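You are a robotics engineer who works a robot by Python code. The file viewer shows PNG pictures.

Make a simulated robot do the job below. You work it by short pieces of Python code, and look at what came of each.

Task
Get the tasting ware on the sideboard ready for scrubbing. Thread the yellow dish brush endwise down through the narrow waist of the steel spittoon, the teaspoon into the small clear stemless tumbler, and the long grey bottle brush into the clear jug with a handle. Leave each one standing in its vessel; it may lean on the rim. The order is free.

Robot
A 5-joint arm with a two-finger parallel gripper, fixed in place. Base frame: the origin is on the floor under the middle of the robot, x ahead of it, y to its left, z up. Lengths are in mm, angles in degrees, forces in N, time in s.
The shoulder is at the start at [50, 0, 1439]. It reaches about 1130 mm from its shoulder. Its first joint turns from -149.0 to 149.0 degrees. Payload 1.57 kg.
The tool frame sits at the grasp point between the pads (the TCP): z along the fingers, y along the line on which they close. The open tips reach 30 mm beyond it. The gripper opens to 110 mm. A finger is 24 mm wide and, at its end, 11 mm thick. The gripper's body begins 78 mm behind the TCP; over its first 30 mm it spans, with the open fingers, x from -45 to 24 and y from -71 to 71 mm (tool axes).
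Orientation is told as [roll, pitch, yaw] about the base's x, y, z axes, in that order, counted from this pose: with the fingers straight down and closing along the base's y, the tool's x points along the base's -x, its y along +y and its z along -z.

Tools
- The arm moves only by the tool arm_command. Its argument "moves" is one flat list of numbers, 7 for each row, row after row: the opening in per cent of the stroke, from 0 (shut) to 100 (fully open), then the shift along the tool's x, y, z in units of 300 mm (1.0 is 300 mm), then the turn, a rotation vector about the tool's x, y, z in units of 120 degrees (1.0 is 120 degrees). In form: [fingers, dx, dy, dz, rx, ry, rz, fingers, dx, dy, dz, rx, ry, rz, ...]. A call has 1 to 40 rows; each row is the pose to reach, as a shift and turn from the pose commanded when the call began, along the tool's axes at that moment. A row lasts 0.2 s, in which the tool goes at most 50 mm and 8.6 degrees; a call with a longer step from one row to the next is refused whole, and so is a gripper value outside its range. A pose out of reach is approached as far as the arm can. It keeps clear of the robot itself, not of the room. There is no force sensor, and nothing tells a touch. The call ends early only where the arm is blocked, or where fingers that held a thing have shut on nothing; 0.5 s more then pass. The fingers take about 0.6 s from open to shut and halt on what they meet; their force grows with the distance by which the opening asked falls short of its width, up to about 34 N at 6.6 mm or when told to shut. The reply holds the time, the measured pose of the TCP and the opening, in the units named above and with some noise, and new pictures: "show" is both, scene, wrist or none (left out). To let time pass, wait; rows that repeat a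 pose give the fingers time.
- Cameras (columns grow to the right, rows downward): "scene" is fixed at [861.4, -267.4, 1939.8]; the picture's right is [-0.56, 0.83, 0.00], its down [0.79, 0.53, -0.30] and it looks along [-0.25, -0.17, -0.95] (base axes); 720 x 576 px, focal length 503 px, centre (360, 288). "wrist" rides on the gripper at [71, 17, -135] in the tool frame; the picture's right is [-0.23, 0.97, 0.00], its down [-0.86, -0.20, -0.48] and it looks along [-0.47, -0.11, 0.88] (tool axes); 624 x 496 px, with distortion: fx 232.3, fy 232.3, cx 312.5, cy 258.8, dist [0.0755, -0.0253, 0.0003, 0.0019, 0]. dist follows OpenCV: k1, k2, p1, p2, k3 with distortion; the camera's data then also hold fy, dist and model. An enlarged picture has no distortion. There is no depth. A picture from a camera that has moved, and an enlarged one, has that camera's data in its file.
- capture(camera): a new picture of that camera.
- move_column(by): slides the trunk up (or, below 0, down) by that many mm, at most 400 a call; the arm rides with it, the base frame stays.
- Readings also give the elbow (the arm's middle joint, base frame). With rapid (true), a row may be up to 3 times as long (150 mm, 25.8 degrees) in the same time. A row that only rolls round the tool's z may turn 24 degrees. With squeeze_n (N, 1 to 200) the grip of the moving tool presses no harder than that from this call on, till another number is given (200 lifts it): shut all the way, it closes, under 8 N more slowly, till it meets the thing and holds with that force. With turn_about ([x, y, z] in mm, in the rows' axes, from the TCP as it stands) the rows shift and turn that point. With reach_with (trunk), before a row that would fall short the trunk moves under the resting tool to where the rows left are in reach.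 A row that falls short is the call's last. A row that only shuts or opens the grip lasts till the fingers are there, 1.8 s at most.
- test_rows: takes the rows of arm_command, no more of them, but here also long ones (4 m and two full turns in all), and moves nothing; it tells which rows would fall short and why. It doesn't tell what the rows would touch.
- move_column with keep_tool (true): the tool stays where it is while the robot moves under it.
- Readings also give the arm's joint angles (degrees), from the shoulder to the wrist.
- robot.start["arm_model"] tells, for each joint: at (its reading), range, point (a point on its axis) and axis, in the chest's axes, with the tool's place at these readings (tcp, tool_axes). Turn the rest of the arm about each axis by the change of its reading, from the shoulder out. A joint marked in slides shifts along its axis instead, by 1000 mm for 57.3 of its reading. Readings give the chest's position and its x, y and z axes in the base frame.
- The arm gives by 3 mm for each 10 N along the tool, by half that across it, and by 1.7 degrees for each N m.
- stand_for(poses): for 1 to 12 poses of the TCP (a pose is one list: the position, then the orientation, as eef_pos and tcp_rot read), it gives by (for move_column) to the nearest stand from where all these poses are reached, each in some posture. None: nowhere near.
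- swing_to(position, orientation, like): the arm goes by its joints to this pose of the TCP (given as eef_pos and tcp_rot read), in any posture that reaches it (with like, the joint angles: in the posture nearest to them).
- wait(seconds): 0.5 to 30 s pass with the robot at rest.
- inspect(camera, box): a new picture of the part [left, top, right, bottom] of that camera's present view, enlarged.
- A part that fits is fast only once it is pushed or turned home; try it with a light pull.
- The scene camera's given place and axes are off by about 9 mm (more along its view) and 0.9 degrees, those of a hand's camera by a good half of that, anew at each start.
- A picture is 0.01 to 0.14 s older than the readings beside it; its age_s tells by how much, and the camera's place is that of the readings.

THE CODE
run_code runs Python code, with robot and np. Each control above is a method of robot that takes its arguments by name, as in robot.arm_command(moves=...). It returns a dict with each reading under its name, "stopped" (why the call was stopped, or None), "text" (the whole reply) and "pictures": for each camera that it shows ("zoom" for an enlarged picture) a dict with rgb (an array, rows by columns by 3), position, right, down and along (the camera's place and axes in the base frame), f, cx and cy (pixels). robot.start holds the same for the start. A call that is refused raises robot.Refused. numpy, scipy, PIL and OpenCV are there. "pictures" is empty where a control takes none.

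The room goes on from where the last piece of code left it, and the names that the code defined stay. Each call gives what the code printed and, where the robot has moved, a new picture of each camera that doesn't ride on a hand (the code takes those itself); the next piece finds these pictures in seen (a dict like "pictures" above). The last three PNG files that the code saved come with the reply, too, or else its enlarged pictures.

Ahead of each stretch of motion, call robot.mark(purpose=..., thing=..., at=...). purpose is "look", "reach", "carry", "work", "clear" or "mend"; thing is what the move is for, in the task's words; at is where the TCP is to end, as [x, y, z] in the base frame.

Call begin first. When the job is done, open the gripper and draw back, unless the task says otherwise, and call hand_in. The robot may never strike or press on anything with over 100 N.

Request:
begin()

```text
The code runs in /workdir/runs/start0.
time_s: 0.0
eef_pos: [568.2, -309.1, 1199.9]
tcp_rot: [-0.1, 0.1, 0.0]
opening: 110.2
joint angles: [30.8, 0.0, 0.0, 4.8, 0.0, -90.0, -30.8]
elbow: [483.4, -258.3, 1440.4]
trunk travel left (down, up): [-934.0, 36.0]
chest position: [0.1, 0.7, 1438.4]
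chest axes: [[1.0, 0.0, 0.0], [0.0, 1.0, 0.0], [0.0, 0.0, 1.0]]
at 0 s; pictures: scene
```

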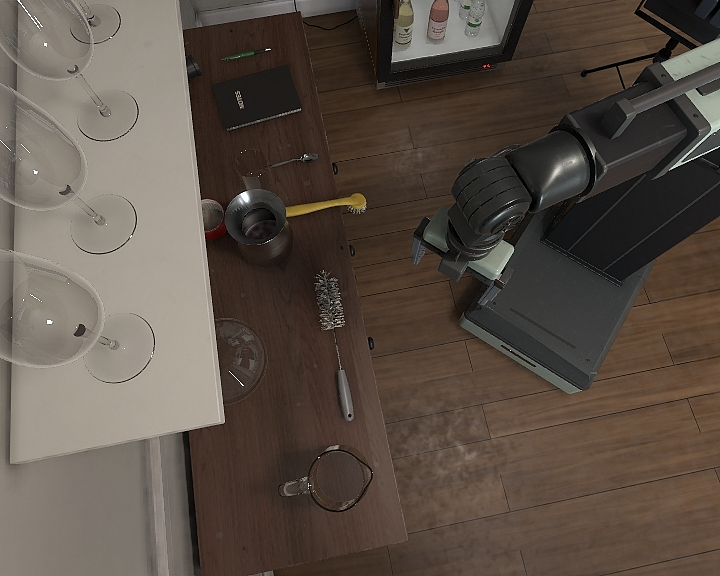

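```python
import json
s=robot.start
for k,v in s.items():
    if k!='pictures': print(k,v)
for k,v in s['pictures'].items():
    print(k,{a:b for a,b in v.items() if a!='rgb'})
from PIL import Image
w=robot.capture(camera='wrist')
print({a:b for a,b in w['pictures']['wrist'].items() if a!='rgb'})
Image.fromarray(w['pictures']['wrist']['rgb']).save('w0.png')
z=robot.inspect(camera='scene',box=[180,120,420,312])
Image.fromarray(z['pictures']['zoom']['rgb']).save('z0.png')
print({a:b for a,b in z['pictures']['zoom'].items() if a!='rgb'})
z=robot.inspect(camera='scene',box=[130,250,490,538])
Image.fromarray(z['pictures']['zoom']['rgb']).save('z1.png')
```

```text
stopped None
text time_s: 0.0
eef_pos: [568.2, -309.1, 1199.9]
tcp_rot: [-0.1, 0.1, 0.0]
opening: 110.2
joint angles: [30.8, 0.0, 0.0, 4.8, 0.0, -90.0, -30.8]
elbow: [483.4, -258.3, 1440.4]
trunk travel left (down, up): [-934.0, 36.0]
chest position: [0.1, 0.7, 1438.4]
chest axes: [[1.0, 0.0, 0.0], [0.0, 1.0, 0.0], [0.0, 0.0, 1.0]]
time_s 0.0
eef_pos [568.2, -309.1, 1199.9]
tcp_rot [-0.1, 0.1, 0.0]
opening 110.2
joint angles [30.8, 0.0, 0.0, 4.8, 0.0, -90.0, -30.8]
elbow [483.4, -258.3, 1440.4]
trunk travel left (down, up) [-934.0, 36.0]
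chest position [0.1, 0.7, 1438.4]
chest axes [[1.0, 0.0, 0.0], [0.0, 1.0, 0.0], [0.0, 0.0, 1.0]]
arm_model {'at': [30.82, 0.01, 0.0, 4.78, -0.01, -90.0, -30.82], 'range': [[-147.0, 147.0], [0.0, 0.0], [0.0, 0.0], [0.0, 22.0], [-164.0, 164.0], [-115.0, 115.0], [-172.0, 172.0]], 'point': [[50.0, 0.0, -109.8], [50.0, 0.0, 0.2], [393.5, -205.0, 0.2], [482.2, -257.9, 0.2], [482.2, -257.9, 0.2], [568.1, -309.2, 0.2], [568.1, -309.2, -64.8]], 'axis': [[0.0, 0.0, -1.0], [0.0, 0.0, 0.0], [0.0, 0.0, 0.0], [0.8588, -0.5124, 0.0], [0.8588, -0.5124, 0.0], [-0.5124, -0.8588, 0.0001], [0.0, -0.0001, -1.0]], 'slides': [False, False, False, True, False, False, False], 'tcp': [568.1, -309.2, -237.8], 'tool_axes': [[-1.0, 0.0, 0.0], [0.0, 1.0, -0.0001], [0.0, -0.0001, -1.0]]}
scene {'position': array([ 861.4, -267.4, 1939.8]), 'right': array([-0.5607,  0.828 ,  0.    ]), 'down': array([ 0.7895,  0.5347, -0.3012]), 'along': array([-0.2494, -0.1689, -0.9536]), 'f': 503.2, 'cx': 360.0, 'cy': 288.0, 'age_s': 0.121}
wrist {'position': array([ 496.5, -292.5, 1336.6]), 'right': array([ 2.262e-01,  9.740e-01, -9.000e-04]), 'down': array([ 0.8558, -0.1983,  0.4779]), 'along': array([ 0.4653, -0.1089, -0.8784]), 'f': 232.3, 'cx': 312.5, 'cy': 258.8, 'fy': 232.3, 'dist': array([ 0.0755, -0.0253,  0.0003,  0.0019,  0.    ]), 'model': 'radial', 'age_s': 0.019}
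{'position': array([ 496.5, -292.5, 1336.6]), 'right': array([ 2.262e-01,  9.740e-01, -9.000e-04]), 'down': array([ 0.8558, -0.1983,  0.4779]), 'along': array([ 0.4653, -0.1089, -0.8784]), 'f': 232.3, 'cx': 312.5, 'cy': 258.8, 'fy': 232.3, 'dist': array([ 0.0755, -0.0253,  0.0003,  0.0019,  0.    ]), 'model': 'radial', 'age_s': 0.019}
{'position': array([ 861.4, -267.4, 1939.8]), 'right': array([-0.5607,  0.828 ,  0.    ]), 'down': array([ 0.7895,  0.5347, -0.3012]), 'along': array([-0.2494, -0.1689, -0.9536]), 'f': 1509.7, 'cx': 540.0, 'cy': 504.0, 'age_s': 0.121}
at 0 s; pictures: w0.png, z0.png, z1.png
```

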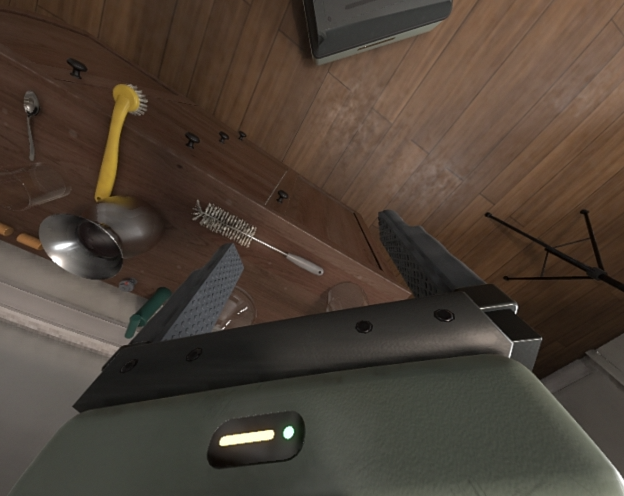

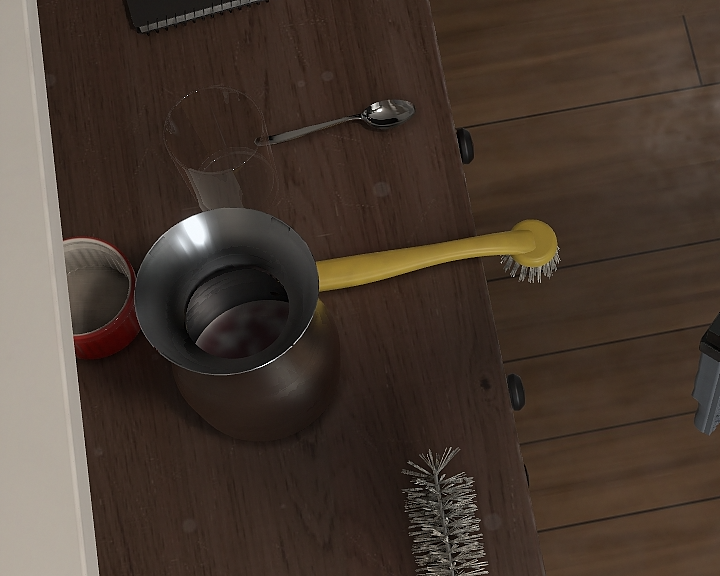

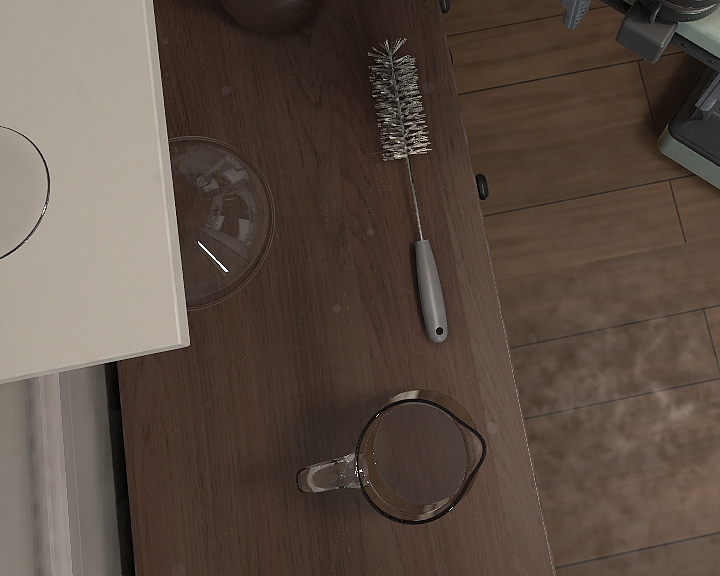

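```python
import cv2
from scipy.spatial.transform import Rotation as Rot
def ray(p,u,v):
    if 'dist' in p and p.get('dist') is not None:
        K=np.array([[p['f'],0,p['cx']],[0,p.get('fy',p['f']),p['cy']],[0,0,1]])
        xy=cv2.undistortPointsIter(np.array([[[u,v]]],float),K,np.array(p['dist']),None,None,(3,100,1e-9))[0,0]
    else:
        xy=[(u-p['cx'])/p['f'],(v-p['cy'])/p['f']]
    d=p['along']+xy[0]*p['right']+xy[1]*p['down']
    return np.array(p['position'],float),d/np.linalg.norm(d)
def atz(p,u,v,z):
    o,d=ray(p,u,v); return o+d*(z-o[2])/d[2]
def tri(*obs):
    A=np.zeros((3,3));b=np.zeros(3);rs=[]
    for p,u,v in obs:
        o,d=ray(p,u,v);M=np.eye(3)-np.outer(d,d);A+=M;b+=M@o;rs.append((o,M))
    x=np.linalg.solve(A,b)
    return np.round(x,1),[round(float(np.linalg.norm(M@(x-o))),1) for o,M in rs]
def proj(p,X):
    X=np.atleast_2d(np.array(X,float))-p['position']
    x=X@p['right']/(X@p['along']);y=X@p['down']/(X@p['along'])
    if p.get('dist') is not None:
        k1,k2,p1,p2,k3=p['dist'];r2=x*x+y*y;c=1+k1*r2+k2*r2*r2+k3*r2**3
        x,y=x*c+2*p1*x*y+p2*(r2+2*x*x),y*c+p1*(r2+2*y*y)+2*p2*x*y
    return np.stack([x*p['f']+p['cx'],y*p['f']+p['cy']],1)
def zoom(cam,box,name=None):
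    p=robot.inspect(camera=cam,box=box)['pictures']['zoom']
    if name: Image.fromarray(p['rgb']).save(name+'.png')
    return p
S0=s['pictures']['scene'];W0=w['pictures']['wrist']
wa=zoom('wrist',[0,70,190,222],'wa')
wb=zoom('wrist',[0,160,190,312],'wb')
wc=zoom('wrist',[180,180,380,340],'wc')
for p in (wa,wb,wc): print({a:b for a,b in p.items() if a!='rgb'},p['rgb'].shape)
for m in ([100,0,0,0.1,0,0,0],[100,0,0,0.5,0,0,0],[100,0,0,1,0,0,0],[100,0,0,0,0,0.75,0],[100,0,0,0,0,-0.75,0]):
    print(m,robot.test_rows(moves=m)['text'])
```

```text
{'position': array([ 496.5, -292.5, 1336.6]), 'right': array([ 2.262e-01,  9.740e-01, -9.000e-04]), 'down': array([ 0.8558, -0.1983,  0.4779]), 'along': array([ 0.4653, -0.1089, -0.8784]), 'f': 780.6, 'cx': 1019.6, 'cy': 614.5, 'age_s': 0.019} (497, 624, 3)
{'position': array([ 496.5, -292.5, 1336.6]), 'right': array([ 2.262e-01,  9.740e-01, -9.000e-04]), 'down': array([ 0.8558, -0.1983,  0.4779]), 'along': array([ 0.4653, -0.1089, -0.8784]), 'f': 777.1, 'cx': 1011.7, 'cy': 322.2, 'age_s': 0.019} (497, 624, 3)
{'position': array([ 496.5, -292.5, 1336.6]), 'right': array([ 2.262e-01,  9.740e-01, -9.000e-04]), 'down': array([ 0.8558, -0.1983,  0.4779]), 'along': array([ 0.4653, -0.1089, -0.8784]), 'f': 727.9, 'cx': 410.9, 'cy': 244.7, 'age_s': 0.019} (497, 624, 3)
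[100, 0, 0, 0.1, 0, 0, 0] would fall short: row 1 (row 1: the arm can't take that pose from this posture; short by 30.0 mm and 0.0 degrees; no clear posture reaches the last pose from here; with reach_with the robot looks for a place from which the rows are in reach)
[100, 0, 0, 0.5, 0, 0, 0] would fall short: row 1 (row 1: the arm can't take that pose from this posture; short by 150.0 mm and 0.0 degrees; the last pose is in reach with the trunk moved by -150.0 mm; with reach_with the robot looks for a place from which the rows are in reach)
[100, 0, 0, 1, 0, 0, 0] would fall short: row 1 (row 1: the arm can't take that pose from this posture; short by 300.0 mm and 0.0 degrees; the last pose is in reach with the trunk moved by -300.0 mm; with reach_with the robot looks for a place from which the rows are in reach)
[100, 0, 0, 0, 0, 0.75, 0] would fall short: row 1 (row 1: the arm can't take that pose from this posture; short by 2.0 mm and 82.0 degrees; no clear posture reaches the last pose from here; with reach_with the robot looks for a place from which the rows are in reach)
[100, 0, 0, 0, 0, -0.75, 0] would fall short: row 1 (row 1: the arm can't take that pose from this posture; short by 2.0 mm and 82.0 degrees; no clear posture reaches the last pose from here; with reach_with the robot looks for a place from which the rows are in reach)
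at 0 s; pictures: scene, wa.png, wb.png, wc.png
```

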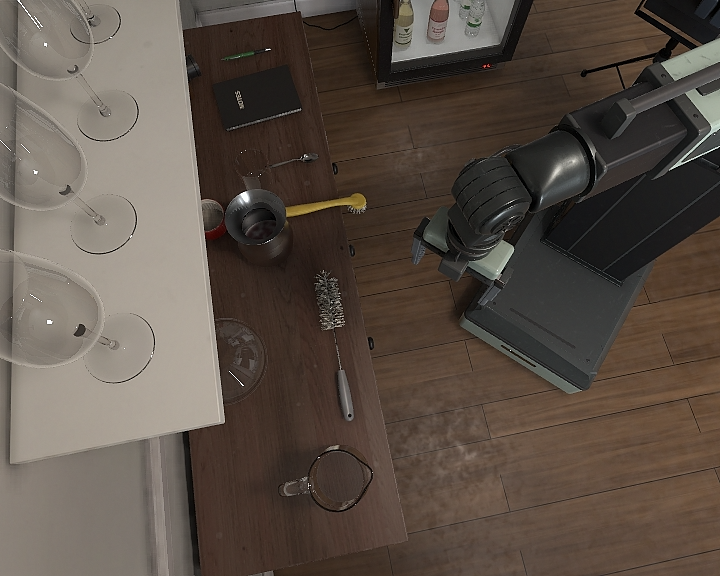

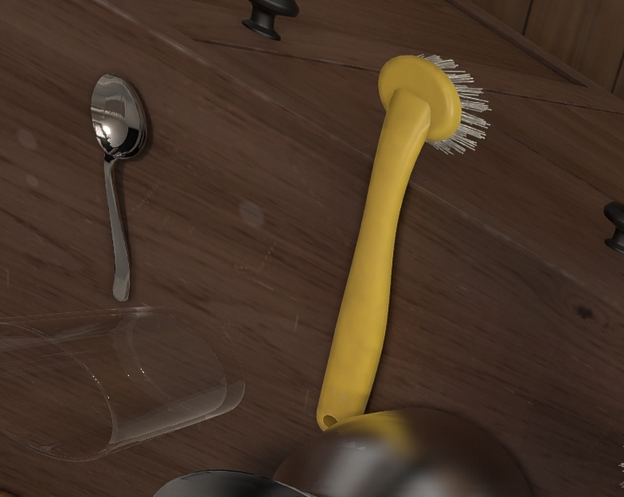

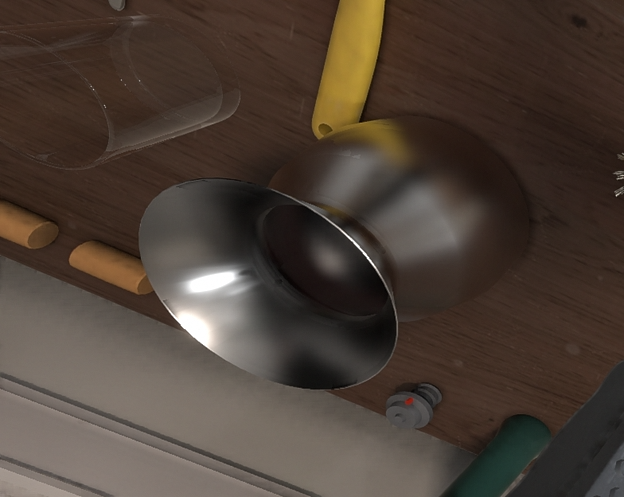

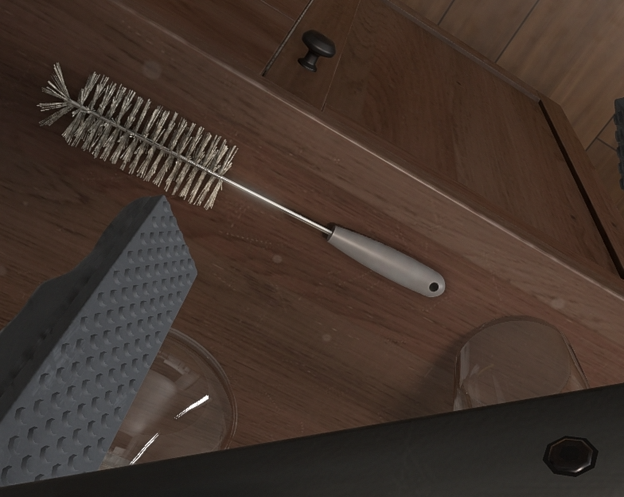

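```python
sa=zoom('scene',[220,120,340,216],'sa')
sb=zoom('scene',[215,165,375,293],'sb')
sc=zoom('scene',[265,425,385,521],'sc')
for p in (sa,sb,sc): print({a:b for a,b in p.items() if a in('f','cx','cy')},p['rgb'].shape)
```

```text
{'f': 3019.5, 'cx': 840.0, 'cy': 1008.0} (576, 720, 3)
{'f': 2264.6, 'cx': 652.5, 'cy': 553.5} (576, 720, 3)
{'f': 3019.5, 'cx': 570.0, 'cy': -822.0} (576, 720, 3)
at 0 s; pictures: sa.png, sb.png, sc.png
```

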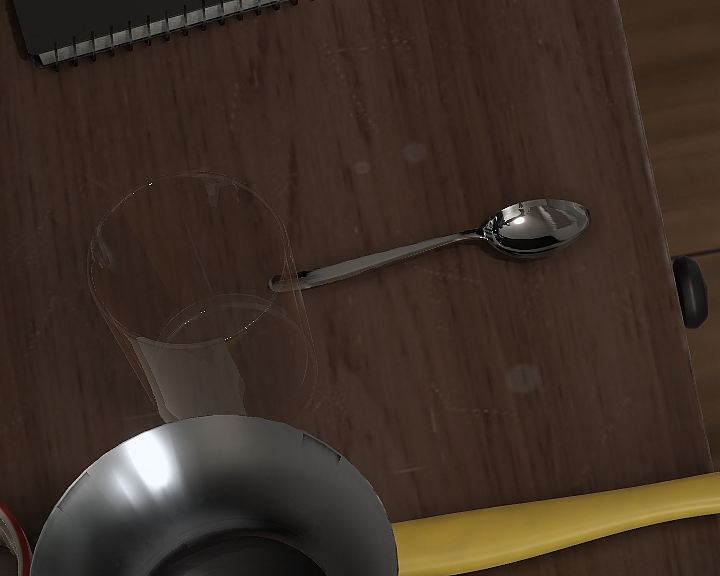

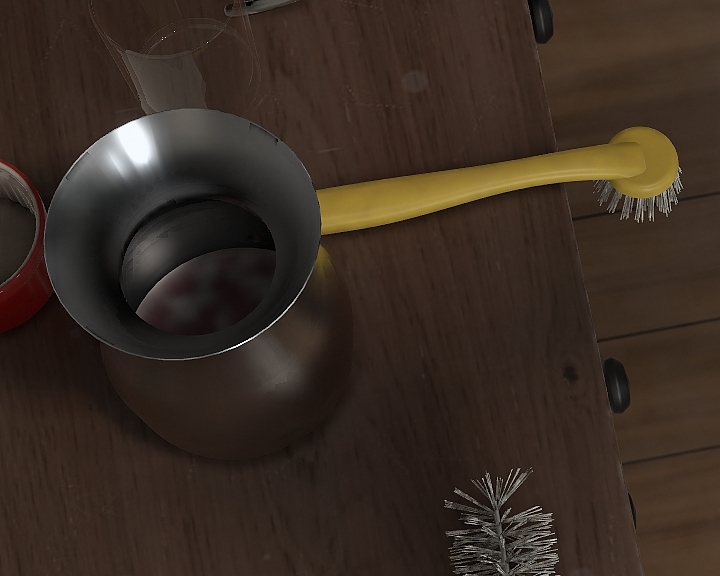

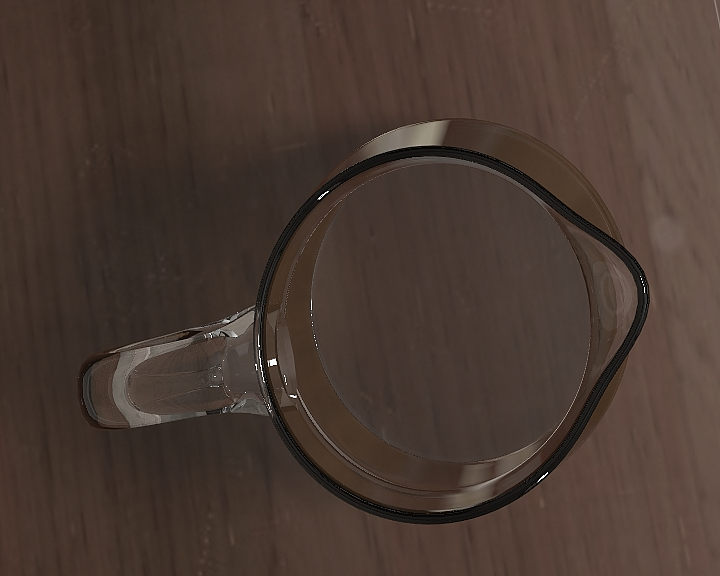

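```python
sd=zoom('scene',[240,262,440,422],'sd')
print('spoon tip',tri((sa,591,215),(wa,105,75)))
print('spoon neck',tri((sa,484,233),(wa,109,158)))
print('spoon end',tri((sa,269,286),(wa,121,301)))
print('spot',tri((sa,522,378),(wa,251,212)))
print('spot2',tri((sa,415,152),(wa,27,140)))
print('spot3',tri((sa,362,167),(wa,32,181)))
print('knot',tri((sb,570,374),(wa,585,312)))
print('head',tri((sb,645,160),(wa,418,96)))
```

```text
spoon tip (array([ 342. , -742.7,  844.4]), [4.9, 4.9])
spoon neck (array([ 370.9, -778.2,  835.7]), [4.1, 4.1])
spoon end (array([ 433.2, -848.2,  816.2]), [4.9, 4.9])
spot (array([ 409.5, -733.1,  819. ]), [5.2, 5.2])
spot2 (array([ 348.3, -833.5,  818.9]), [3.8, 3.8])
spot3 (array([ 365.7, -849.2,  816.8]), [4.1, 4.1])
knot (array([ 504.9, -564.1,  821. ]), [7.7, 7.7])
head (array([ 384. , -595.4,  832.9]), [5.1, 5.1])
at 0 s; pictures: sd.png
```

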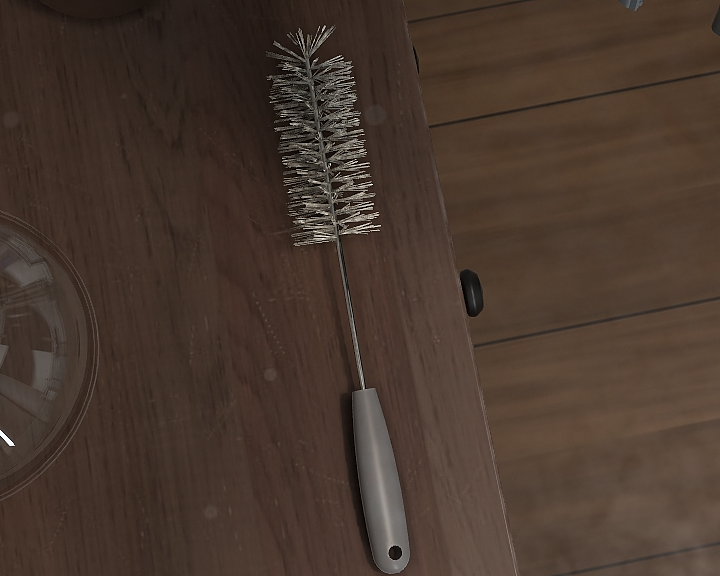

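```python
print('bb hole',tri((sd,395,552),(wc,434,287)))
print('bb neck',tri((sd,363,389),(wc,331,234)))
print('bb br start',tri((sd,338,236),(wc,222,177)))
print('bb tip',tri((sd,306,55),(wc,72,102)))
print('spot',tri((sd,376,115),(wc,152,70)))
print('spot',tri((sd,270,374),(wc,277,258)))
print('spot',tri((sd,210,511),(wc,327,337)))
print('knob',tri((sd,473,293),(wc,319,44)))
for n,(u,v) in dict(edge0=(301,12),edge1=(408,540),back1=(200,575),back0=(188,30)).items(): print(n,atz(S0,u,v,820))
for z in (1300,1400,1500,1550,1600):
    print(z,[np.round(atz(S0,u,v,z)) for u,v in ((180,0),(223,421),(10,462),(17,0))])
def fitcircle(obs,x0):
    from scipy.optimize import least_squares
    def res(x):
        r=[]
        for p,pts in obs:
            for u,v in pts:
                P=atz(p,u,v,x[2]); r.append(np.hypot(P[0]-x[0],P[1]-x[1])-x[3])
        return r
    o=least_squares(res,x0);return np.round(o.x,1),np.round(o.fun,1)
print('spit rim',fitcircle([(sb,[(45,240),(188,108),(322,220),(170,360),(90,147),(280,140),(280,315),(80,325)]),(wb,[(139,240),(205,178),(300,197),(365,243),(398,325),(315,389),(220,357),(165,305),(160,195),(380,370)])],[550,-750,1000,60]))
print('tumbler rim',fitcircle([(sa,[(90,262),(195,173),(290,255),(185,346),(120,202),(265,200),(262,318),(115,322)]),(wa,[(117,420),(100,385),(55,342),(68,459),(105,450)])],[450,-850,920,35]))
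```

```text
bb hole (array([ 818.5, -335.1,  813.1]), [12.5, 12.5])
bb neck (array([ 747.9, -405.2,  820. ]), [11.5, 11.5])
bb br start (array([ 678.1, -469.7,  832.4]), [10.4, 10.4])
bb tip (array([ 595.9, -547.2,  851. ]), [7.2, 7.2])
spot (array([ 594.7, -497.4,  814.7]), [9.7, 9.7])
spot (array([ 770.1, -461.2,  799.5]), [11.5, 11.5])
spot (array([ 860.1, -443.5,  796.2]), [11.7, 11.7])
knob (array([ 632.2, -397.7,  665.8]), [12.6, 12.6])
edge0 [  -14.51926182 -1061.74740742   820.        ]
edge1 [955.1790775  -87.06880087 820.        ]
back1 [1238.69092294 -393.97722712  820.        ]
back0 [  213.29056673 -1284.77490532   820.        ]
1300 [array([ 451., -899., 1300.]), array([ 931., -424., 1300.]), array([1112., -606., 1300.]), array([  600., -1119.,  1300.])]
1400 [array([ 515., -800., 1400.]), array([ 920., -400., 1400.]), array([1072., -553., 1400.]), array([ 641., -986., 1400.])]
1500 [array([ 580., -702., 1500.]), array([ 909., -375., 1500.]), array([1033., -500., 1500.]), array([ 682., -853., 1500.])]
1550 [array([ 612., -652., 1550.]), array([ 904., -363., 1550.]), array([1014., -474., 1550.]), array([ 702., -786., 1550.])]
1600 [array([ 644., -603., 1600.]), array([ 898., -351., 1600.]), array([ 994., -447., 1600.]), array([ 723., -719., 1600.])]
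spit rim (array([ 591.6, -720.7,  958.9,   65.1]), array([ 0.4, -6.6,  1.5,  7.9, -5.2, -4.4,  5.1,  5.9,  4.8,  2.1,  0.2,
       -1. , -7.5, -4.1,  1.4,  3.2,  3.7, -7.3]))
tumbler rim (array([ 476.3, -834. ,  904.8,   36.7]), array([ 2.8, -1.4,  1.9,  4.8,  0.2, -0.9,  4.7,  4.8, -4.7, -3.4,  1.3,
       -3.5, -6.6]))
at 0 s; pictures: none, as the robot has not moved
```

```python
def Rz(a): return Rot.from_euler('z',a,degrees=True).as_matrix()
def Ry(a): return Rot.from_euler('y',a,degrees=True).as_matrix()
def Rx(a): return Rot.from_euler('x',a,degrees=True).as_matrix()
RD=np.diag([-1.,1,-1]);R0=Ry(-90)@RD;LT=238.0
def Rof(rpy): return Rot.from_euler('xyz',rpy,degrees=True).as_matrix()@RD
def rpyof(R): return Rot.from_matrix(R@RD).as_euler('xyz',degrees=True)
def fk(q,zw):
    # q = yaw, radius, roll, pitch, spin
    R=Rz(-q[0])@Rx(q[2])@Ry(-q[3])@Rx(q[4])@R0
    W=np.array([50,0,zw])+Rz(-q[0])@np.array([q[1],0,0])
    return W+LT*R[:,2],R
def qof(r):
    j=r['joint angles'];return np.array([j[0],603.35+(j[3]-4.78)*1000/57.3,j[4],j[5],j[6]])
print(fk(qof(s),1438))
rs=[robot.capture(camera='wrist') for i in range(6)]
for r in rs: print({k:v for k,v in r.items() if k not in('pictures','text')}, r['pictures']['wrist']['position'])
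se=zoom('scene',[395,195,535,307+0],None)
from PIL import ImageDraw
def draw(p,pts,name,lines=(),r=3):
    im=Image.fromarray(p['rgb']).copy();d=ImageDraw.Draw(im)
    if len(pts):
        for u,v in proj(p,pts): d.ellipse([u-r,v-r,u+r,v+r],outline=(255,0,0))
    for L in lines: d.line([tuple(x) for x in proj(p,L)],fill=(0,255,0))
    im.save(name+'.png')
T=np.array(s['eef_pos']);R=Rof(s['tcp_rot'])
tips=[T+R@np.array([x,y,30]) for x in(-12,12) for y in(-66,-55,55,66)]
draw(se,tips,'se')
wd=zoom('wrist',[150,150,500,430]);draw(wd,tips,'wd')
sf=zoom('scene',[0,380,245,576],'sf')
for dz in (2,5,10,20): print(dz,robot.test_rows(moves=[100,0,0,dz/300,0,0,0])['text'])
```

```text
(array([ 568.5532653 , -309.11978603, 1200.        ]), array([[-1.00000000e+00,  7.15361864e-18, -3.13171940e-17],
       [-7.15361864e-18,  1.00000000e+00, -1.13696356e-16],
       [ 3.13171940e-17, -1.13696356e-16, -1.00000000e+00]]))
{'stopped': None, 'taken': ''} [ 496.5 -292.5 1336.6]
{'stopped': None, 'taken': ''} [ 496.5 -292.5 1336.6]
{'stopped': None, 'taken': ''} [ 496.5 -292.5 1336.6]
{'stopped': None, 'taken': ''} [ 496.5 -292.5 1336.6]
{'stopped': None, 'taken': ''} [ 496.5 -292.5 1336.6]
{'stopped': None, 'taken': ''} [ 496.5 -292.5 1336.6]
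2 every row is in reach
5 would fall short: row 1 (row 1: the arm can't take that pose from this posture; short by 5.0 mm and 0.0 degrees; no clear posture reaches the last pose from here; with reach_with the robot looks for a place from which the rows are in reach)
10 would fall short: row 1 (row 1: the arm can't take that pose from this posture; short by 10.0 mm and 0.0 degrees; no clear posture reaches the last pose from here; with reach_with the robot looks for a place from which the rows are in reach)
20 would fall short: row 1 (row 1: the arm can't take that pose from this posture; short by 20.0 mm and 0.0 degrees; no clear posture reaches the last pose from here; with reach_with the robot looks for a place from which the rows are in reach)
at 0 s; pictures: scene, se.png, wd.png, sf.png
```

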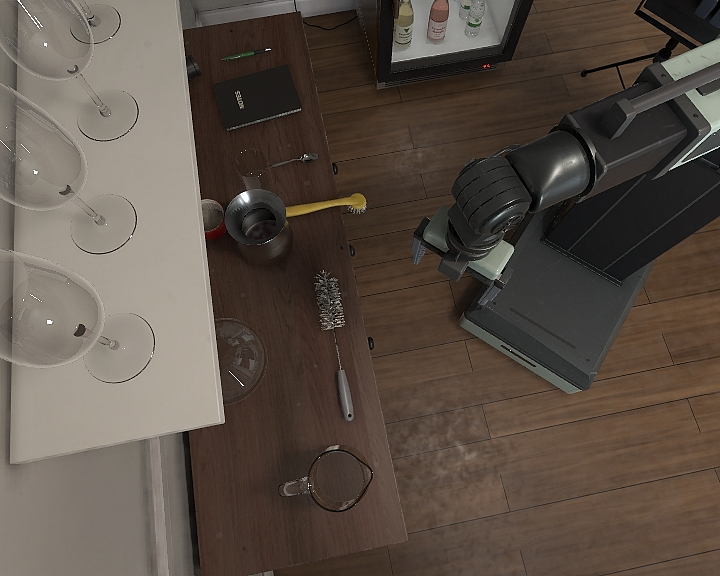

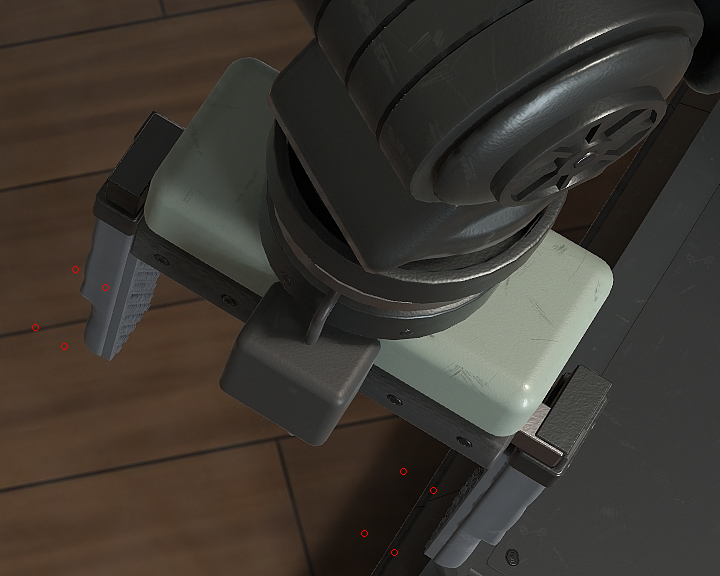

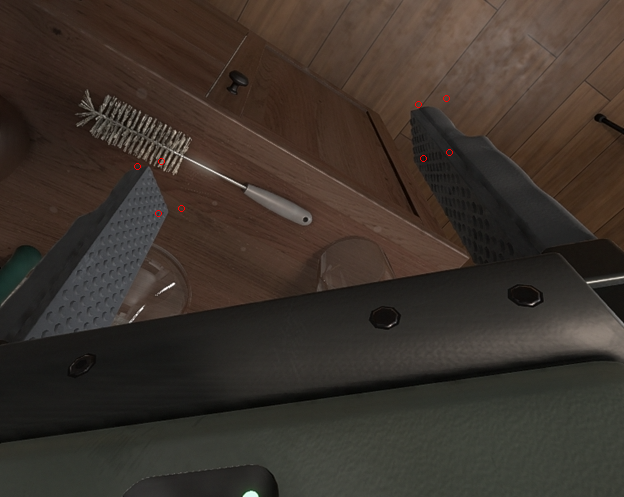

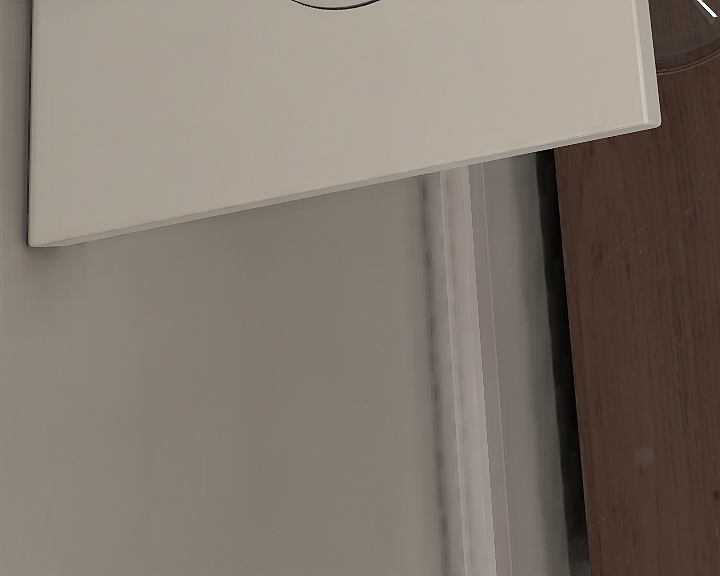

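```python
from scipy.optimize import least_squares
OBS={}
def add(n,*o): OBS.setdefault(n,[]).extend(o)
add('sp_tip',(sa,591,215),(wa,105,75));add('sp_neck',(sa,484,233),(wa,109,158));add('sp_end',(sa,269,286),(wa,121,301))
add('T1',(sa,522,378),(wa,251,212));add('T2',(sa,415,152),(wa,27,140));add('T3',(sa,362,167),(wa,32,181));add('Tknot',(sb,570,374),(wa,585,312))
add('bb_hole',(sd,395,552),(wc,434,287));add('bb_neck',(sd,363,389),(wc,331,234));add('bb_br',(sd,338,236),(wc,222,177));add('bb_tip',(sd,306,55),(wc,72,102))
add('T4',(sd,376,115),(wc,152,70));add('T5',(sd,270,374),(wc,277,258));add('T6',(sd,210,511),(wc,327,337))
KNOWN=[] # (pic,u,v,X,sigma_mm)
T=np.array(s['eef_pos']);R=Rof([0,0,0])
KNOWN+=[(wd,150,166,T+R@[12,-55,30],2),(wd,167,213,T+R@[-12,-55,30],2),(wd,411,110,T+R@[12,55,30],2),
        (se,108,361,T+R@[-12,-55,30],2.5),(se,425,554,T+R@[-12,55,30],2.5)]
CAL=np.zeros(12)
def isscene(p): return p['position'][2]>1900
def cal(p,c=None):
    c=CAL if c is None else c
    c=c[:6] if isscene(p) else c[6:]
    A=np.stack([p['right'],p['down'],p['along']],1)
    B=A@Rot.from_rotvec(c[3:],degrees=True).as_matrix()
    q=dict(p);q['position']=p['position']+A@c[:3];q['right'],q['down'],q['along']=B.T
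    return q
ZT=820
def BA(verbose=True):
    global CAL,PTS,ZT
    names=[n for n in OBS if len(OBS[n])>=2]
    x0=np.concatenate([CAL,[ZT]]+[tri(*[(cal(p),u,v) for p,u,v in OBS[n]])[0] for n in names])
    sig=np.array([6,6,9,.6,.6,.6,3,3,5,.35,.35,.35])
    def res(x):
        c=x[:12];r=list(c/sig);cache={}
        def C(p):
            if id(p) not in cache: cache[id(p)]=cal(p,c)
            return cache[id(p)]
        for i,n in enumerate(names):
            X=x[13+3*i:16+3*i]
            for p,u,v in OBS[n]:
                sg=np.hypot(1.2,0 if isscene(p) else p['f']*0.0015)
                r+=list((proj(C(p),X)[0]-[u,v])/sg)
            if n[0]=='T': r.append((X[2]-x[12])/0.3)
        for p,u,v,X,sg in KNOWN:
            d=(X-p['position'])@p['along']
            r+=list((proj(C(p),X)[0]-[u,v])*d/p['f']/sg)
        return np.array(r)
    o=least_squares(res,x0,loss='soft_l1',f_scale=1.5)
    CAL=o.x[:12];ZT=o.x[12];PTS={n:o.x[13+3*i:16+3*i] for i,n in enumerate(names)}
    sd_=np.sqrt(np.diag(np.linalg.inv(o.jac.T@o.jac)))
    print('cal',np.round(CAL,2),'ZT',round(ZT,1),'+-',round(sd_[12],1),'cost',round(o.cost,1),len(o.fun))
    if verbose:
        for i,n in enumerate(names):
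            print(n,np.round(PTS[n],1),np.round(sd_[13+3*i:16+3*i],1),[round(float(np.linalg.norm(proj(cal(p),PTS[n])[0]-[u,v])),1) for p,u,v in OBS[n]])
        print('known',[np.round(proj(cal(p),X)[0]-[u,v],1) for p,u,v,X,sg in KNOWN])
BA()
np.set_printoptions(suppress=True,precision=2,linewidth=160)
e0=atz(cal(S0),301,12,ZT);e1=atz(cal(S0),408,540,ZT);A_=(e1-e0)/np.linalg.norm(e1-e0);N_=np.array([A_[1],-A_[0],0])
print(A_,N_,e0@N_,atz(cal(sf),589,575,ZT)@N_,atz(cal(sf),555,150,ZT)@N_)
for z in (850,900,950,1000): print('rail',z,atz(cal(sf),440,400,z)@N_)
for z in (1300,1350,1400,1450,1500): print(z,atz(cal(sf),28,245,z)@N_,atz(cal(sf),646,122,z)@N_,atz(cal(sf),646,122,z)@A_)
```

```text
cal [-9.81 -1.49  8.23  0.31 -0.3   0.3   4.12 -2.22  1.88 -0.07  0.04 -0.29] ZT 788.7 +- 8.4 cost 13.4 85
sp_tip [ 330.6 -772.9  810.3] [5.1 7.8 8.9] [3.5, 3.8]
sp_neck [ 362.2 -807.4  804.9] [4.6 8.1 8.5] [0.2, 0.3]
sp_end [ 428.6 -875.9  790.6] [4.4 9.2 9. ] [0.5, 1.0]
T1 [ 403.2 -759.8  788.7] [4.  7.3 8.4] [0.4, 1.3]
T2 [ 339.  -864.1  788.7] [5.  8.9 8.4] [0.5, 0.9]
T3 [ 357.9 -878.9  788.7] [4.8 9.1 8.4] [0.3, 0.6]
Tknot [ 502.1 -584.1  788.7] [2.8 4.8 8.4] [0.1, 0.3]
bb_hole [ 820.8 -342.6  807. ] [4.4 2.6 8.3] [0.3, 0.8]
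bb_neck [ 751.  -413.9  809.8] [3.6 2.9 8.1] [0.1, 0.4]
bb_br [ 681.1 -480.8  817. ] [2.9 3.4 8. ] [0.1, 0.1]
bb_tip [ 597.2 -563.1  829.9] [2.6 4.4 7.8] [1.3, 3.5]
T4 [ 595.6 -512.1  788.7] [2.6 3.8 8.4] [0.7, 1.6]
T5 [ 773.8 -470.7  788.7] [4.  3.5 8.4] [0.2, 0.6]
T6 [ 863.5 -452.2  788.7] [5.1 3.5 8.4] [0.1, 0.3]
known [array([ 0.7, -0.8]), array([ 3.7, -0.6]), array([-0.7, -0.3]), array([3.5, 1.5]), array([-8.3, -4.3])]
[0.71 0.71 0.  ] [ 0.71 -0.71  0.  ] 750.8230745618022 1176.6515782993336 1174.7274198284153
rail 850 1245.4215112659444
rail 900 1225.149100927648
rail 950 1204.8766905893515
rail 1000 1184.6042802510551
1300 1223.714562572088 972.0311777605401 349.4599247768822
1350 1190.732994307403 958.9487601519859 354.6678281312013
1400 1157.751426042718 945.8663425434315 359.87573148552025
1450 1124.7698577780332 932.7839249348772 365.08363483983936
1500 1091.7882895133484 919.7015073263227 370.2915381941583
at 0 s; pictures: none, as the robot has not moved
```

```python
def ik(T,R,qref=None):
    W=np.array(T,float)-LT*R[:,2];v=W[:2]-[50,0]
    q1=-np.degrees(np.arctan2(v[1],v[0]));rad=np.linalg.norm(v)
    M=Rz(q1)@R@R0.T
    a,b,c=Rot.from_matrix(M).as_euler('XYX',degrees=True)
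    return np.array([q1,rad,a,-b,c]),W[2]
ST=dict(q=np.array([30.82,603.35,0,-90,-30.82]),zw=1438.0,op=100.)
def mkrows(poses,ops):
    T0,Rc=fk(ST['q'],ST['zw']);m=[]
    for (T,R),o in zip(poses,ops):
        m+=[float(o)]+list(Rc.T@(T-T0)/300)+list(Rot.from_matrix(Rc.T@R).as_rotvec(degrees=True)/120)
    return [float(x) for x in m]
def timed(qf,vmax=42,wmax=7.5,nmin=2):
    ss=np.linspace(0,1,201);P=[fk(qf(t),ST['zw']) for t in ss]
    c=[0]
    for (a,Ra),(b,Rb) in zip(P[:-1],P[1:]):
        c.append(c[-1]+1e-9+max(np.linalg.norm(b-a)/vmax,np.degrees(Rot.from_matrix(Ra.T@Rb).magnitude())/wmax))
    c=np.array(c);L=c[-1]
    for n in range(nmin,80):
        v=np.array([min(1,(i+1)/3,(n-i)/3) for i in range(n)])
        if v.sum()>=L: break
    u=np.cumsum(v)/v.sum()*L
    return [qf(t) for t in np.interp(u,c,ss)]
def show(r):
    print({k:r[k] for k in('time_s','eef_pos','tcp_rot','opening','joint angles','chest position','stopped')})
    T,R=fk(ST['q'],ST['zw']);print('  expected',T,rpyof(R),'err',np.array(r['eef_pos'])-T,np.degrees(Rot.from_matrix(R.T@Rof(r['tcp_rot'])).magnitude()).round(2))
def go(qt,op=None,test=False,vmax=42,wmax=7.5,nmin=2,**kw):
    q0=ST['q'].copy()
    qf=qt if callable(qt) else (lambda t:q0+(np.array(qt)-q0)*t)
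    Q=timed(qf,vmax,wmax,nmin);op=ST['op'] if op is None else op
    m=mkrows([fk(q,ST['zw']) for q in Q],[op]*len(Q))
    t=robot.test_rows(moves=m)['text'];print(len(Q),'rows:',t)
    if test or 'every row' not in t: return None
    r=robot.arm_command(moves=m,**kw);ST['q']=Q[-1];ST['op']=op;show(r);return r
def col(by):
    r=robot.move_column(by=float(by));ST['zw']+=by;show(r);return r
def grip(op,n=1,**kw):
    r=robot.arm_command(moves=[op,0,0,0,0,0,0]*n,**kw);ST['op']=op;show(r);return r
def wcap(name=None):
    p=robot.capture(camera='wrist')['pictures']['wrist']
    if name: Image.fromarray(p['rgb']).save(name+'.png')
    return p
G=np.array([789.5,-374.6,1200]);q,zw=ik(G,Rof([0,0,45]));print(q,zw)
robot.mark(purpose='reach',thing='long grey bottle brush',at=[790,-375,823])
r=go(q,op=55)
if r: r=col(-130)
W1=wcap('W1');print({a:b for a,b in W1.items() if a!='rgb'})
```

```text
[ 26.86 828.97   0.   -90.   -71.86] 1438.0
9 rows: every row is in reach
{'time_s': 2.3, 'eef_pos': [789.0, -374.2, 1201.0], 'tcp_rot': [0.1, 0.1, 45.2], 'opening': 60.2, 'joint angles': [26.8, 0.0, 0.0, 17.7, -0.2, -90.1, -72.0], 'chest position': [0.2, 0.9, 1438.4], 'stopped': None}
  expected [ 789.5 -374.6 1200. ] [-0.  0. 45.] err [-0.5  0.4  1. ] 0.24
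{'time_s': 4.1, 'eef_pos': [789.9, -375.8, 1069.0], 'tcp_rot': [0.0, 0.2, 45.1], 'opening': 60.2, 'joint angles': [26.9, 0.0, 0.0, 17.7, -0.2, -90.0, -71.9], 'chest position': [1.1, 0.1, 1308.9], 'stopped': None}
  expected [ 789.5 -374.6 1070. ] [-0.  0. 45.] err [ 0.4 -1.2 -1. ] 0.22
{'position': array([ 727.8, -414. , 1206.3]), 'right': array([-0.53,  0.85, -0.  ]), 'down': array([0.75, 0.46, 0.47]), 'along': array([ 0.4 ,  0.25, -0.88]), 'f': 232.3, 'cx': 312.5, 'cy': 258.8, 'fy': 232.3, 'dist': array([ 0.08, -0.03,  0.  ,  0.  ,  0.  ]), 'model': 'radial', 'age_s': 0.035}
at 4 s; pictures: scene, W1.png
```

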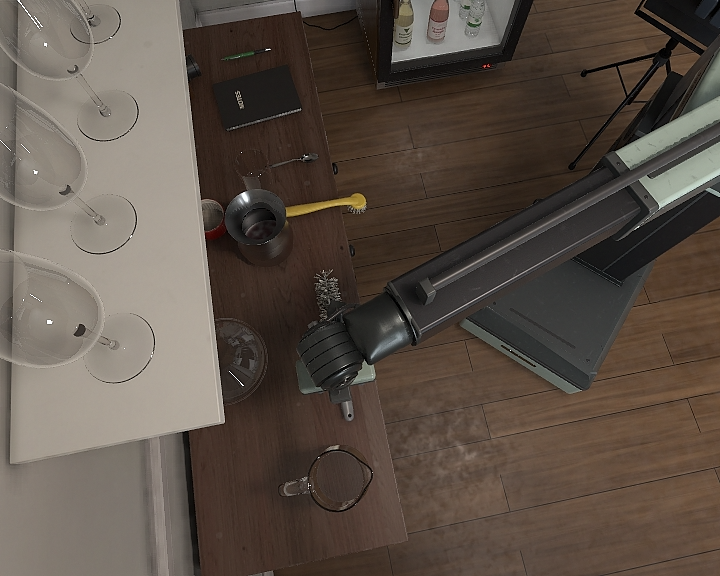

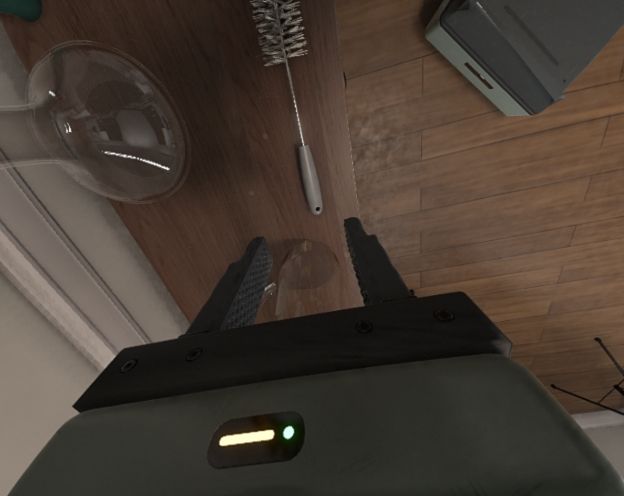

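```python
w1a=zoom('wrist',[200,90,380,234],'w1a')
w1b=zoom('wrist',[230,205,390,333],'w1b')
w1c=zoom('wrist',[200,0,380,144],'w1c')
for n in ('bb_hole','bb_neck','bb_br','T5','T6'): print(n,proj(cal(w1a),PTS[n]),proj(cal(w1c),PTS[n]))
```

```text
bb_hole [[404.53 407.53]] [[405.31 710.86]]
bb_neck [[353.38 191.86]] [[353.54 492.57]]
bb_br [[295.29 -86.78]] [[294.75 210.54]]
T5 [[222.04 162.53]] [[220.61 462.87]]
T6 [[175.07 353.74]] [[173.07 656.42]]
at 4 s; pictures: w1a.png, w1b.png, w1c.png
```

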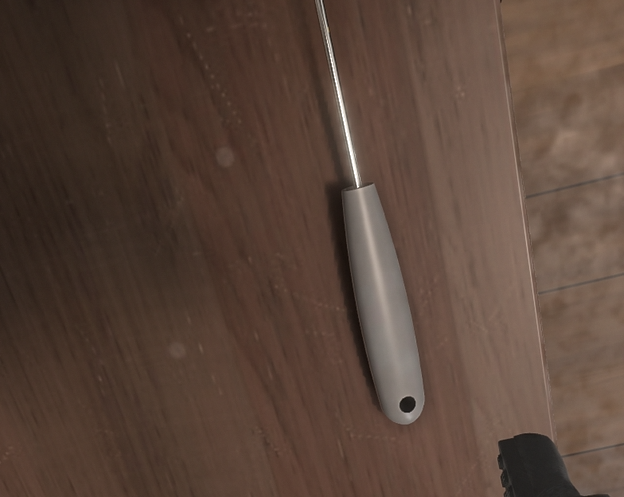

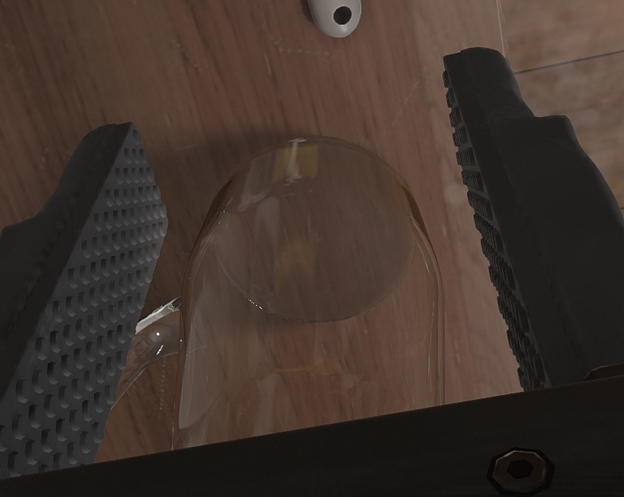

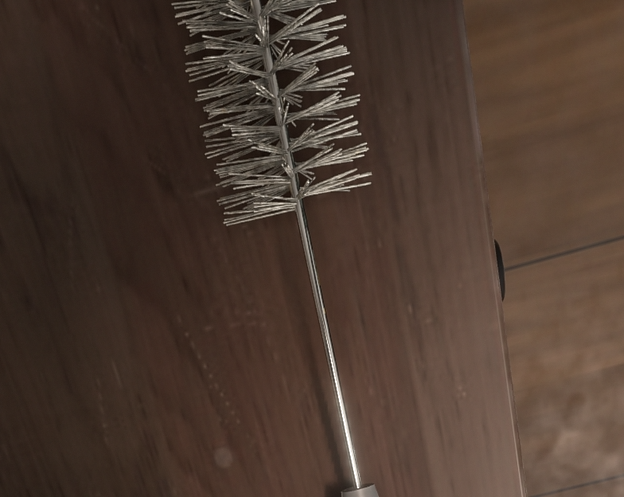

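```python
add('bb_hole',(w1a,407.5,404));add('bb_neck',(w1a,358.5,187));add('T5',(w1a,225,157));add('T6',(w1a,177,350));add('bb_br',(w1c,299,204))
T=np.array(r['eef_pos']);R=Rof(r['tcp_rot'])
KNOWN+=[(w1b,133,122,T+R@[12,-30,30],2),(w1b,168,215,T+R@[-12,-30,30],2),(w1b,443,57,T+R@[12,30,30],2)]
BA()
c=cal(w1a)
for n,(u,v,z) in dict(end=(406,425,ZT+10),l=(359,320,ZT+14),r=(410,308,ZT+14)).items(): print(n,atz(c,u,v,z))
def circ_at(p,pts,z):
    P=np.array([atz(p,u,v,z)[:2] for u,v in pts]);A=np.c_[2*P,np.ones(len(P))];x=np.linalg.lstsq(A,(P**2).sum(1),rcond=None)[0]
    r=np.sqrt(x[2]+x[0]**2+x[1]**2);return np.array([x[0],x[1],z,r,np.std(np.linalg.norm(P-x[:2],axis=1))])
print('jug base wrist',circ_at(cal(w1b),[(310,136),(250,153),(375,152),(222,190),(405,185)],ZT+3))
print('jug floor wrist',circ_at(cal(w1b),[(320,321),(255,303),(385,297),(222,262),(412,250)],ZT+8))
print('jug floor scene',circ_at(cal(sc),[(312,320),(590,310),(465,463),(360,422),(555,420),(345,222)],ZT+8))
for z in (ZT+5,ZT+50,ZT+80): print('jug belly scene',circ_at(cal(sc),[(455,118),(370,142),(540,140),(600,195),(620,235),(615,385),(590,428)],z))
jr=[(255,340),(280,242),(340,175),(425,146),(500,160),(435,524),(340,497),(280,430),(520,498)]
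for z in (900,930,960,990,1020): print('jug rim',circ_at(cal(sc),jr,z))
```

```text
cal [-8.97 -0.69 15.8   0.41 -0.27  0.36  4.29 -2.17  2.58 -0.07 -0.04 -0.26] ZT 793.8 +- 4.5 cost 14.7 101
sp_tip [ 331.9 -768.5  815.1] [4.1 5.2 5.8] [3.4, 3.8]
sp_neck [ 363.3 -802.7  809.9] [3.7 5.2 5. ] [0.2, 0.3]
sp_end [ 429.  -870.4  795.9] [3.6 5.5 5.4] [0.5, 1.0]
T1 [ 403.8 -755.6  793.7] [3.3 4.5 4.5] [0.4, 1.3]
T2 [ 340.2 -858.9  793.8] [3.9 5.6 4.5] [0.5, 0.9]
T3 [ 358.9 -873.6  793.8] [3.8 5.6 4.5] [0.3, 0.6]
Tknot [ 502.1 -581.6  793.8] [2.4 3.  4.5] [0.1, 0.2]
bb_hole [ 817.8 -343.   811.3] [1.2 1.1 4.6] [0.4, 0.5, 0.4]
bb_neck [ 748.5 -413.2  814.8] [1.3 1.3 4.7] [0.4, 0.4, 0.7]
bb_br [ 679.6 -479.5  821.6] [1.6 1.8 4.5] [0.2, 0.3, 0.3]
bb_tip [ 596.3 -560.9  834.4] [2.  2.6 4.7] [1.3, 3.5]
T4 [ 594.7 -510.5  793.8] [1.9 2.3 4.5] [0.6, 1.6]
T5 [ 771.  -469.7  793.7] [1.5 1.6 4.5] [0.5, 0.4, 0.4]
T6 [ 859.9 -451.5  793.7] [1.6 1.5 4.5] [0.2, 0.4, 0.5]
known [array([ 0.4, -1. ]), array([ 3.6, -0.6]), array([-0. , -0.9]), array([2.1, 1.9]), array([-6.7, -2.4]), array([ 2.6, -3.5]), array([4.7, 7.9]), array([-3.5, -4.9])]
end [ 829.15 -336.71  803.75]
l [ 796.94 -383.67  807.75]
r [ 779.61 -366.29  807.75]
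jug base wrist [ 922.09 -293.07  796.75   51.35    0.51]
jug floor wrist [ 926.79 -289.59  801.75   50.17    0.13]
jug floor scene [ 931.96 -288.71  801.75   48.56    0.77]
jug belly scene [ 929.08 -289.88  798.75   61.94    0.11]
jug belly scene [ 926.4  -289.4   843.75   59.47    0.11]
jug belly scene [ 924.61 -289.08  873.75   57.82    0.11]
jug rim [ 934.05 -290.06  900.     56.1     0.17]
jug rim [ 931.94 -289.7   930.     54.46    0.17]
jug rim [ 929.83 -289.34  960.     52.82    0.16]
jug rim [ 927.72 -288.99  990.     51.17    0.16]
jug rim [ 925.61 -288.63 1020.     49.53    0.15]
at 4 s; pictures: none, as the robot has not moved
```

```python
T=np.array(s['eef_pos'])
for zt in (90,120,150): print('box',zt,[atz(cal(se),u,v,1200+zt)-T for u,v in((222,388),(325,445))])
r=col(-180)
W2=wcap('W2')
w2a=zoom('wrist',[170,90,400,274],'w2a')
for n in ('bb_hole','bb_neck','bb_br','T5','T6'): print(n,proj(cal(w2a),PTS[n]),proj(cal(W2),PTS[n]))
```

```text
box 90 [array([ 46.6 , -13.37,  90.1 ]), array([45.26, 16.87, 90.1 ])]
box 120 [array([ 58.27, -11.26, 120.1 ]), array([ 57.  ,  17.55, 120.1 ])]
box 150 [array([ 69.95,  -9.15, 150.1 ]), array([ 68.74,  18.23, 150.1 ])]
{'time_s': 6.7, 'eef_pos': [788.9, -375.0, 891.4], 'tcp_rot': [0.0, 0.2, 45.1], 'opening': 60.2, 'joint angles': [26.8, 0.0, 0.0, 17.7, -0.2, -90.0, -71.9], 'chest position': [0.2, 0.1, 1129.5], 'stopped': None}
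  expected [ 789.5 -374.6  890. ] [-0.  0. 45.] err [-0.6 -0.4  1.4] 0.22
bb_hole [[403.75 450.24]] [[319.23 257.67]]
bb_neck [[334.05 174.28]] [[293.83 156.33]]
bb_br [[ 229.04 -280.19]] [[253.49 -21.45]]
T5 [[151.85 130.56]] [[226.13 139.07]]
T6 [[107.12 377.18]] [[210.57 230.86]]
at 7 s; pictures: scene, W2.png, w2a.png
```

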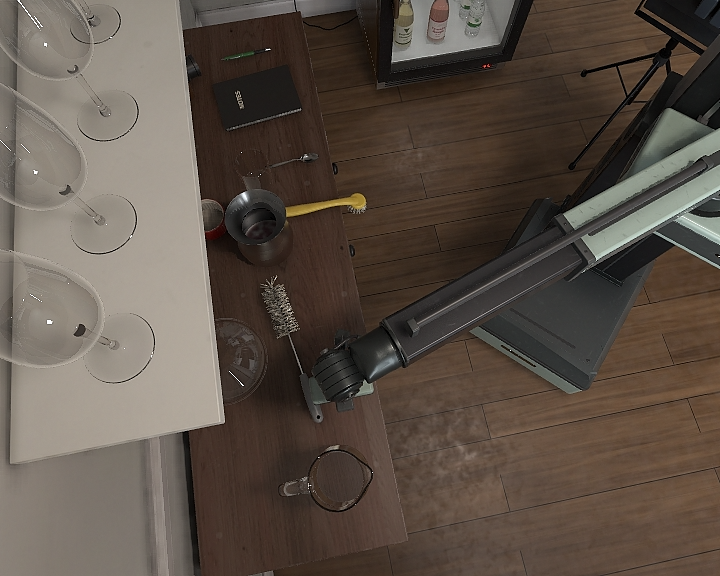

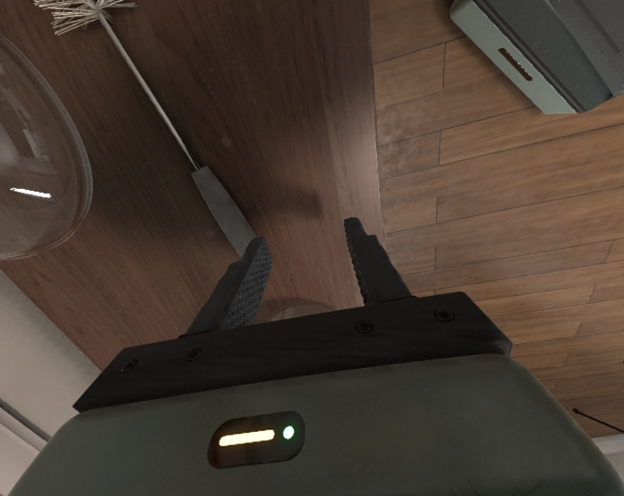

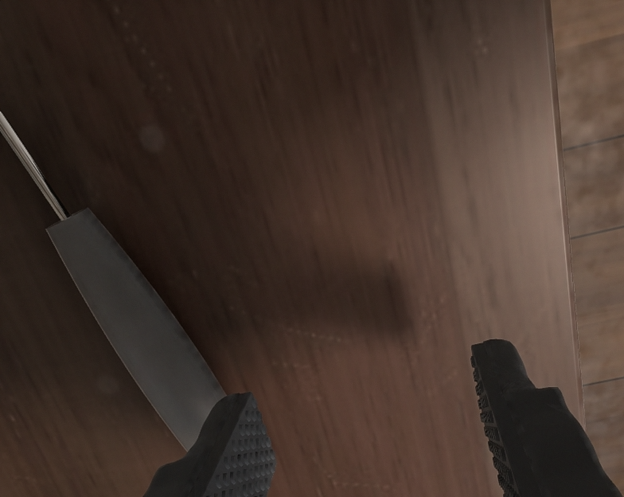

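```python
import time
ims=[]
for i in range(6):
    p=zoom('scene',[220,260,420,430]);ims.append(cv2.resize(p['rgb'],None,fx=.6,fy=.6,interpolation=cv2.INTER_AREA));time.sleep(0.4)
Image.fromarray(np.vstack([np.hstack(ims[:3]),np.hstack(ims[3:])])).save('seq.png')
W3=wcap('W3')
```

```text
at 7 s; pictures: seq.png, W3.png
```

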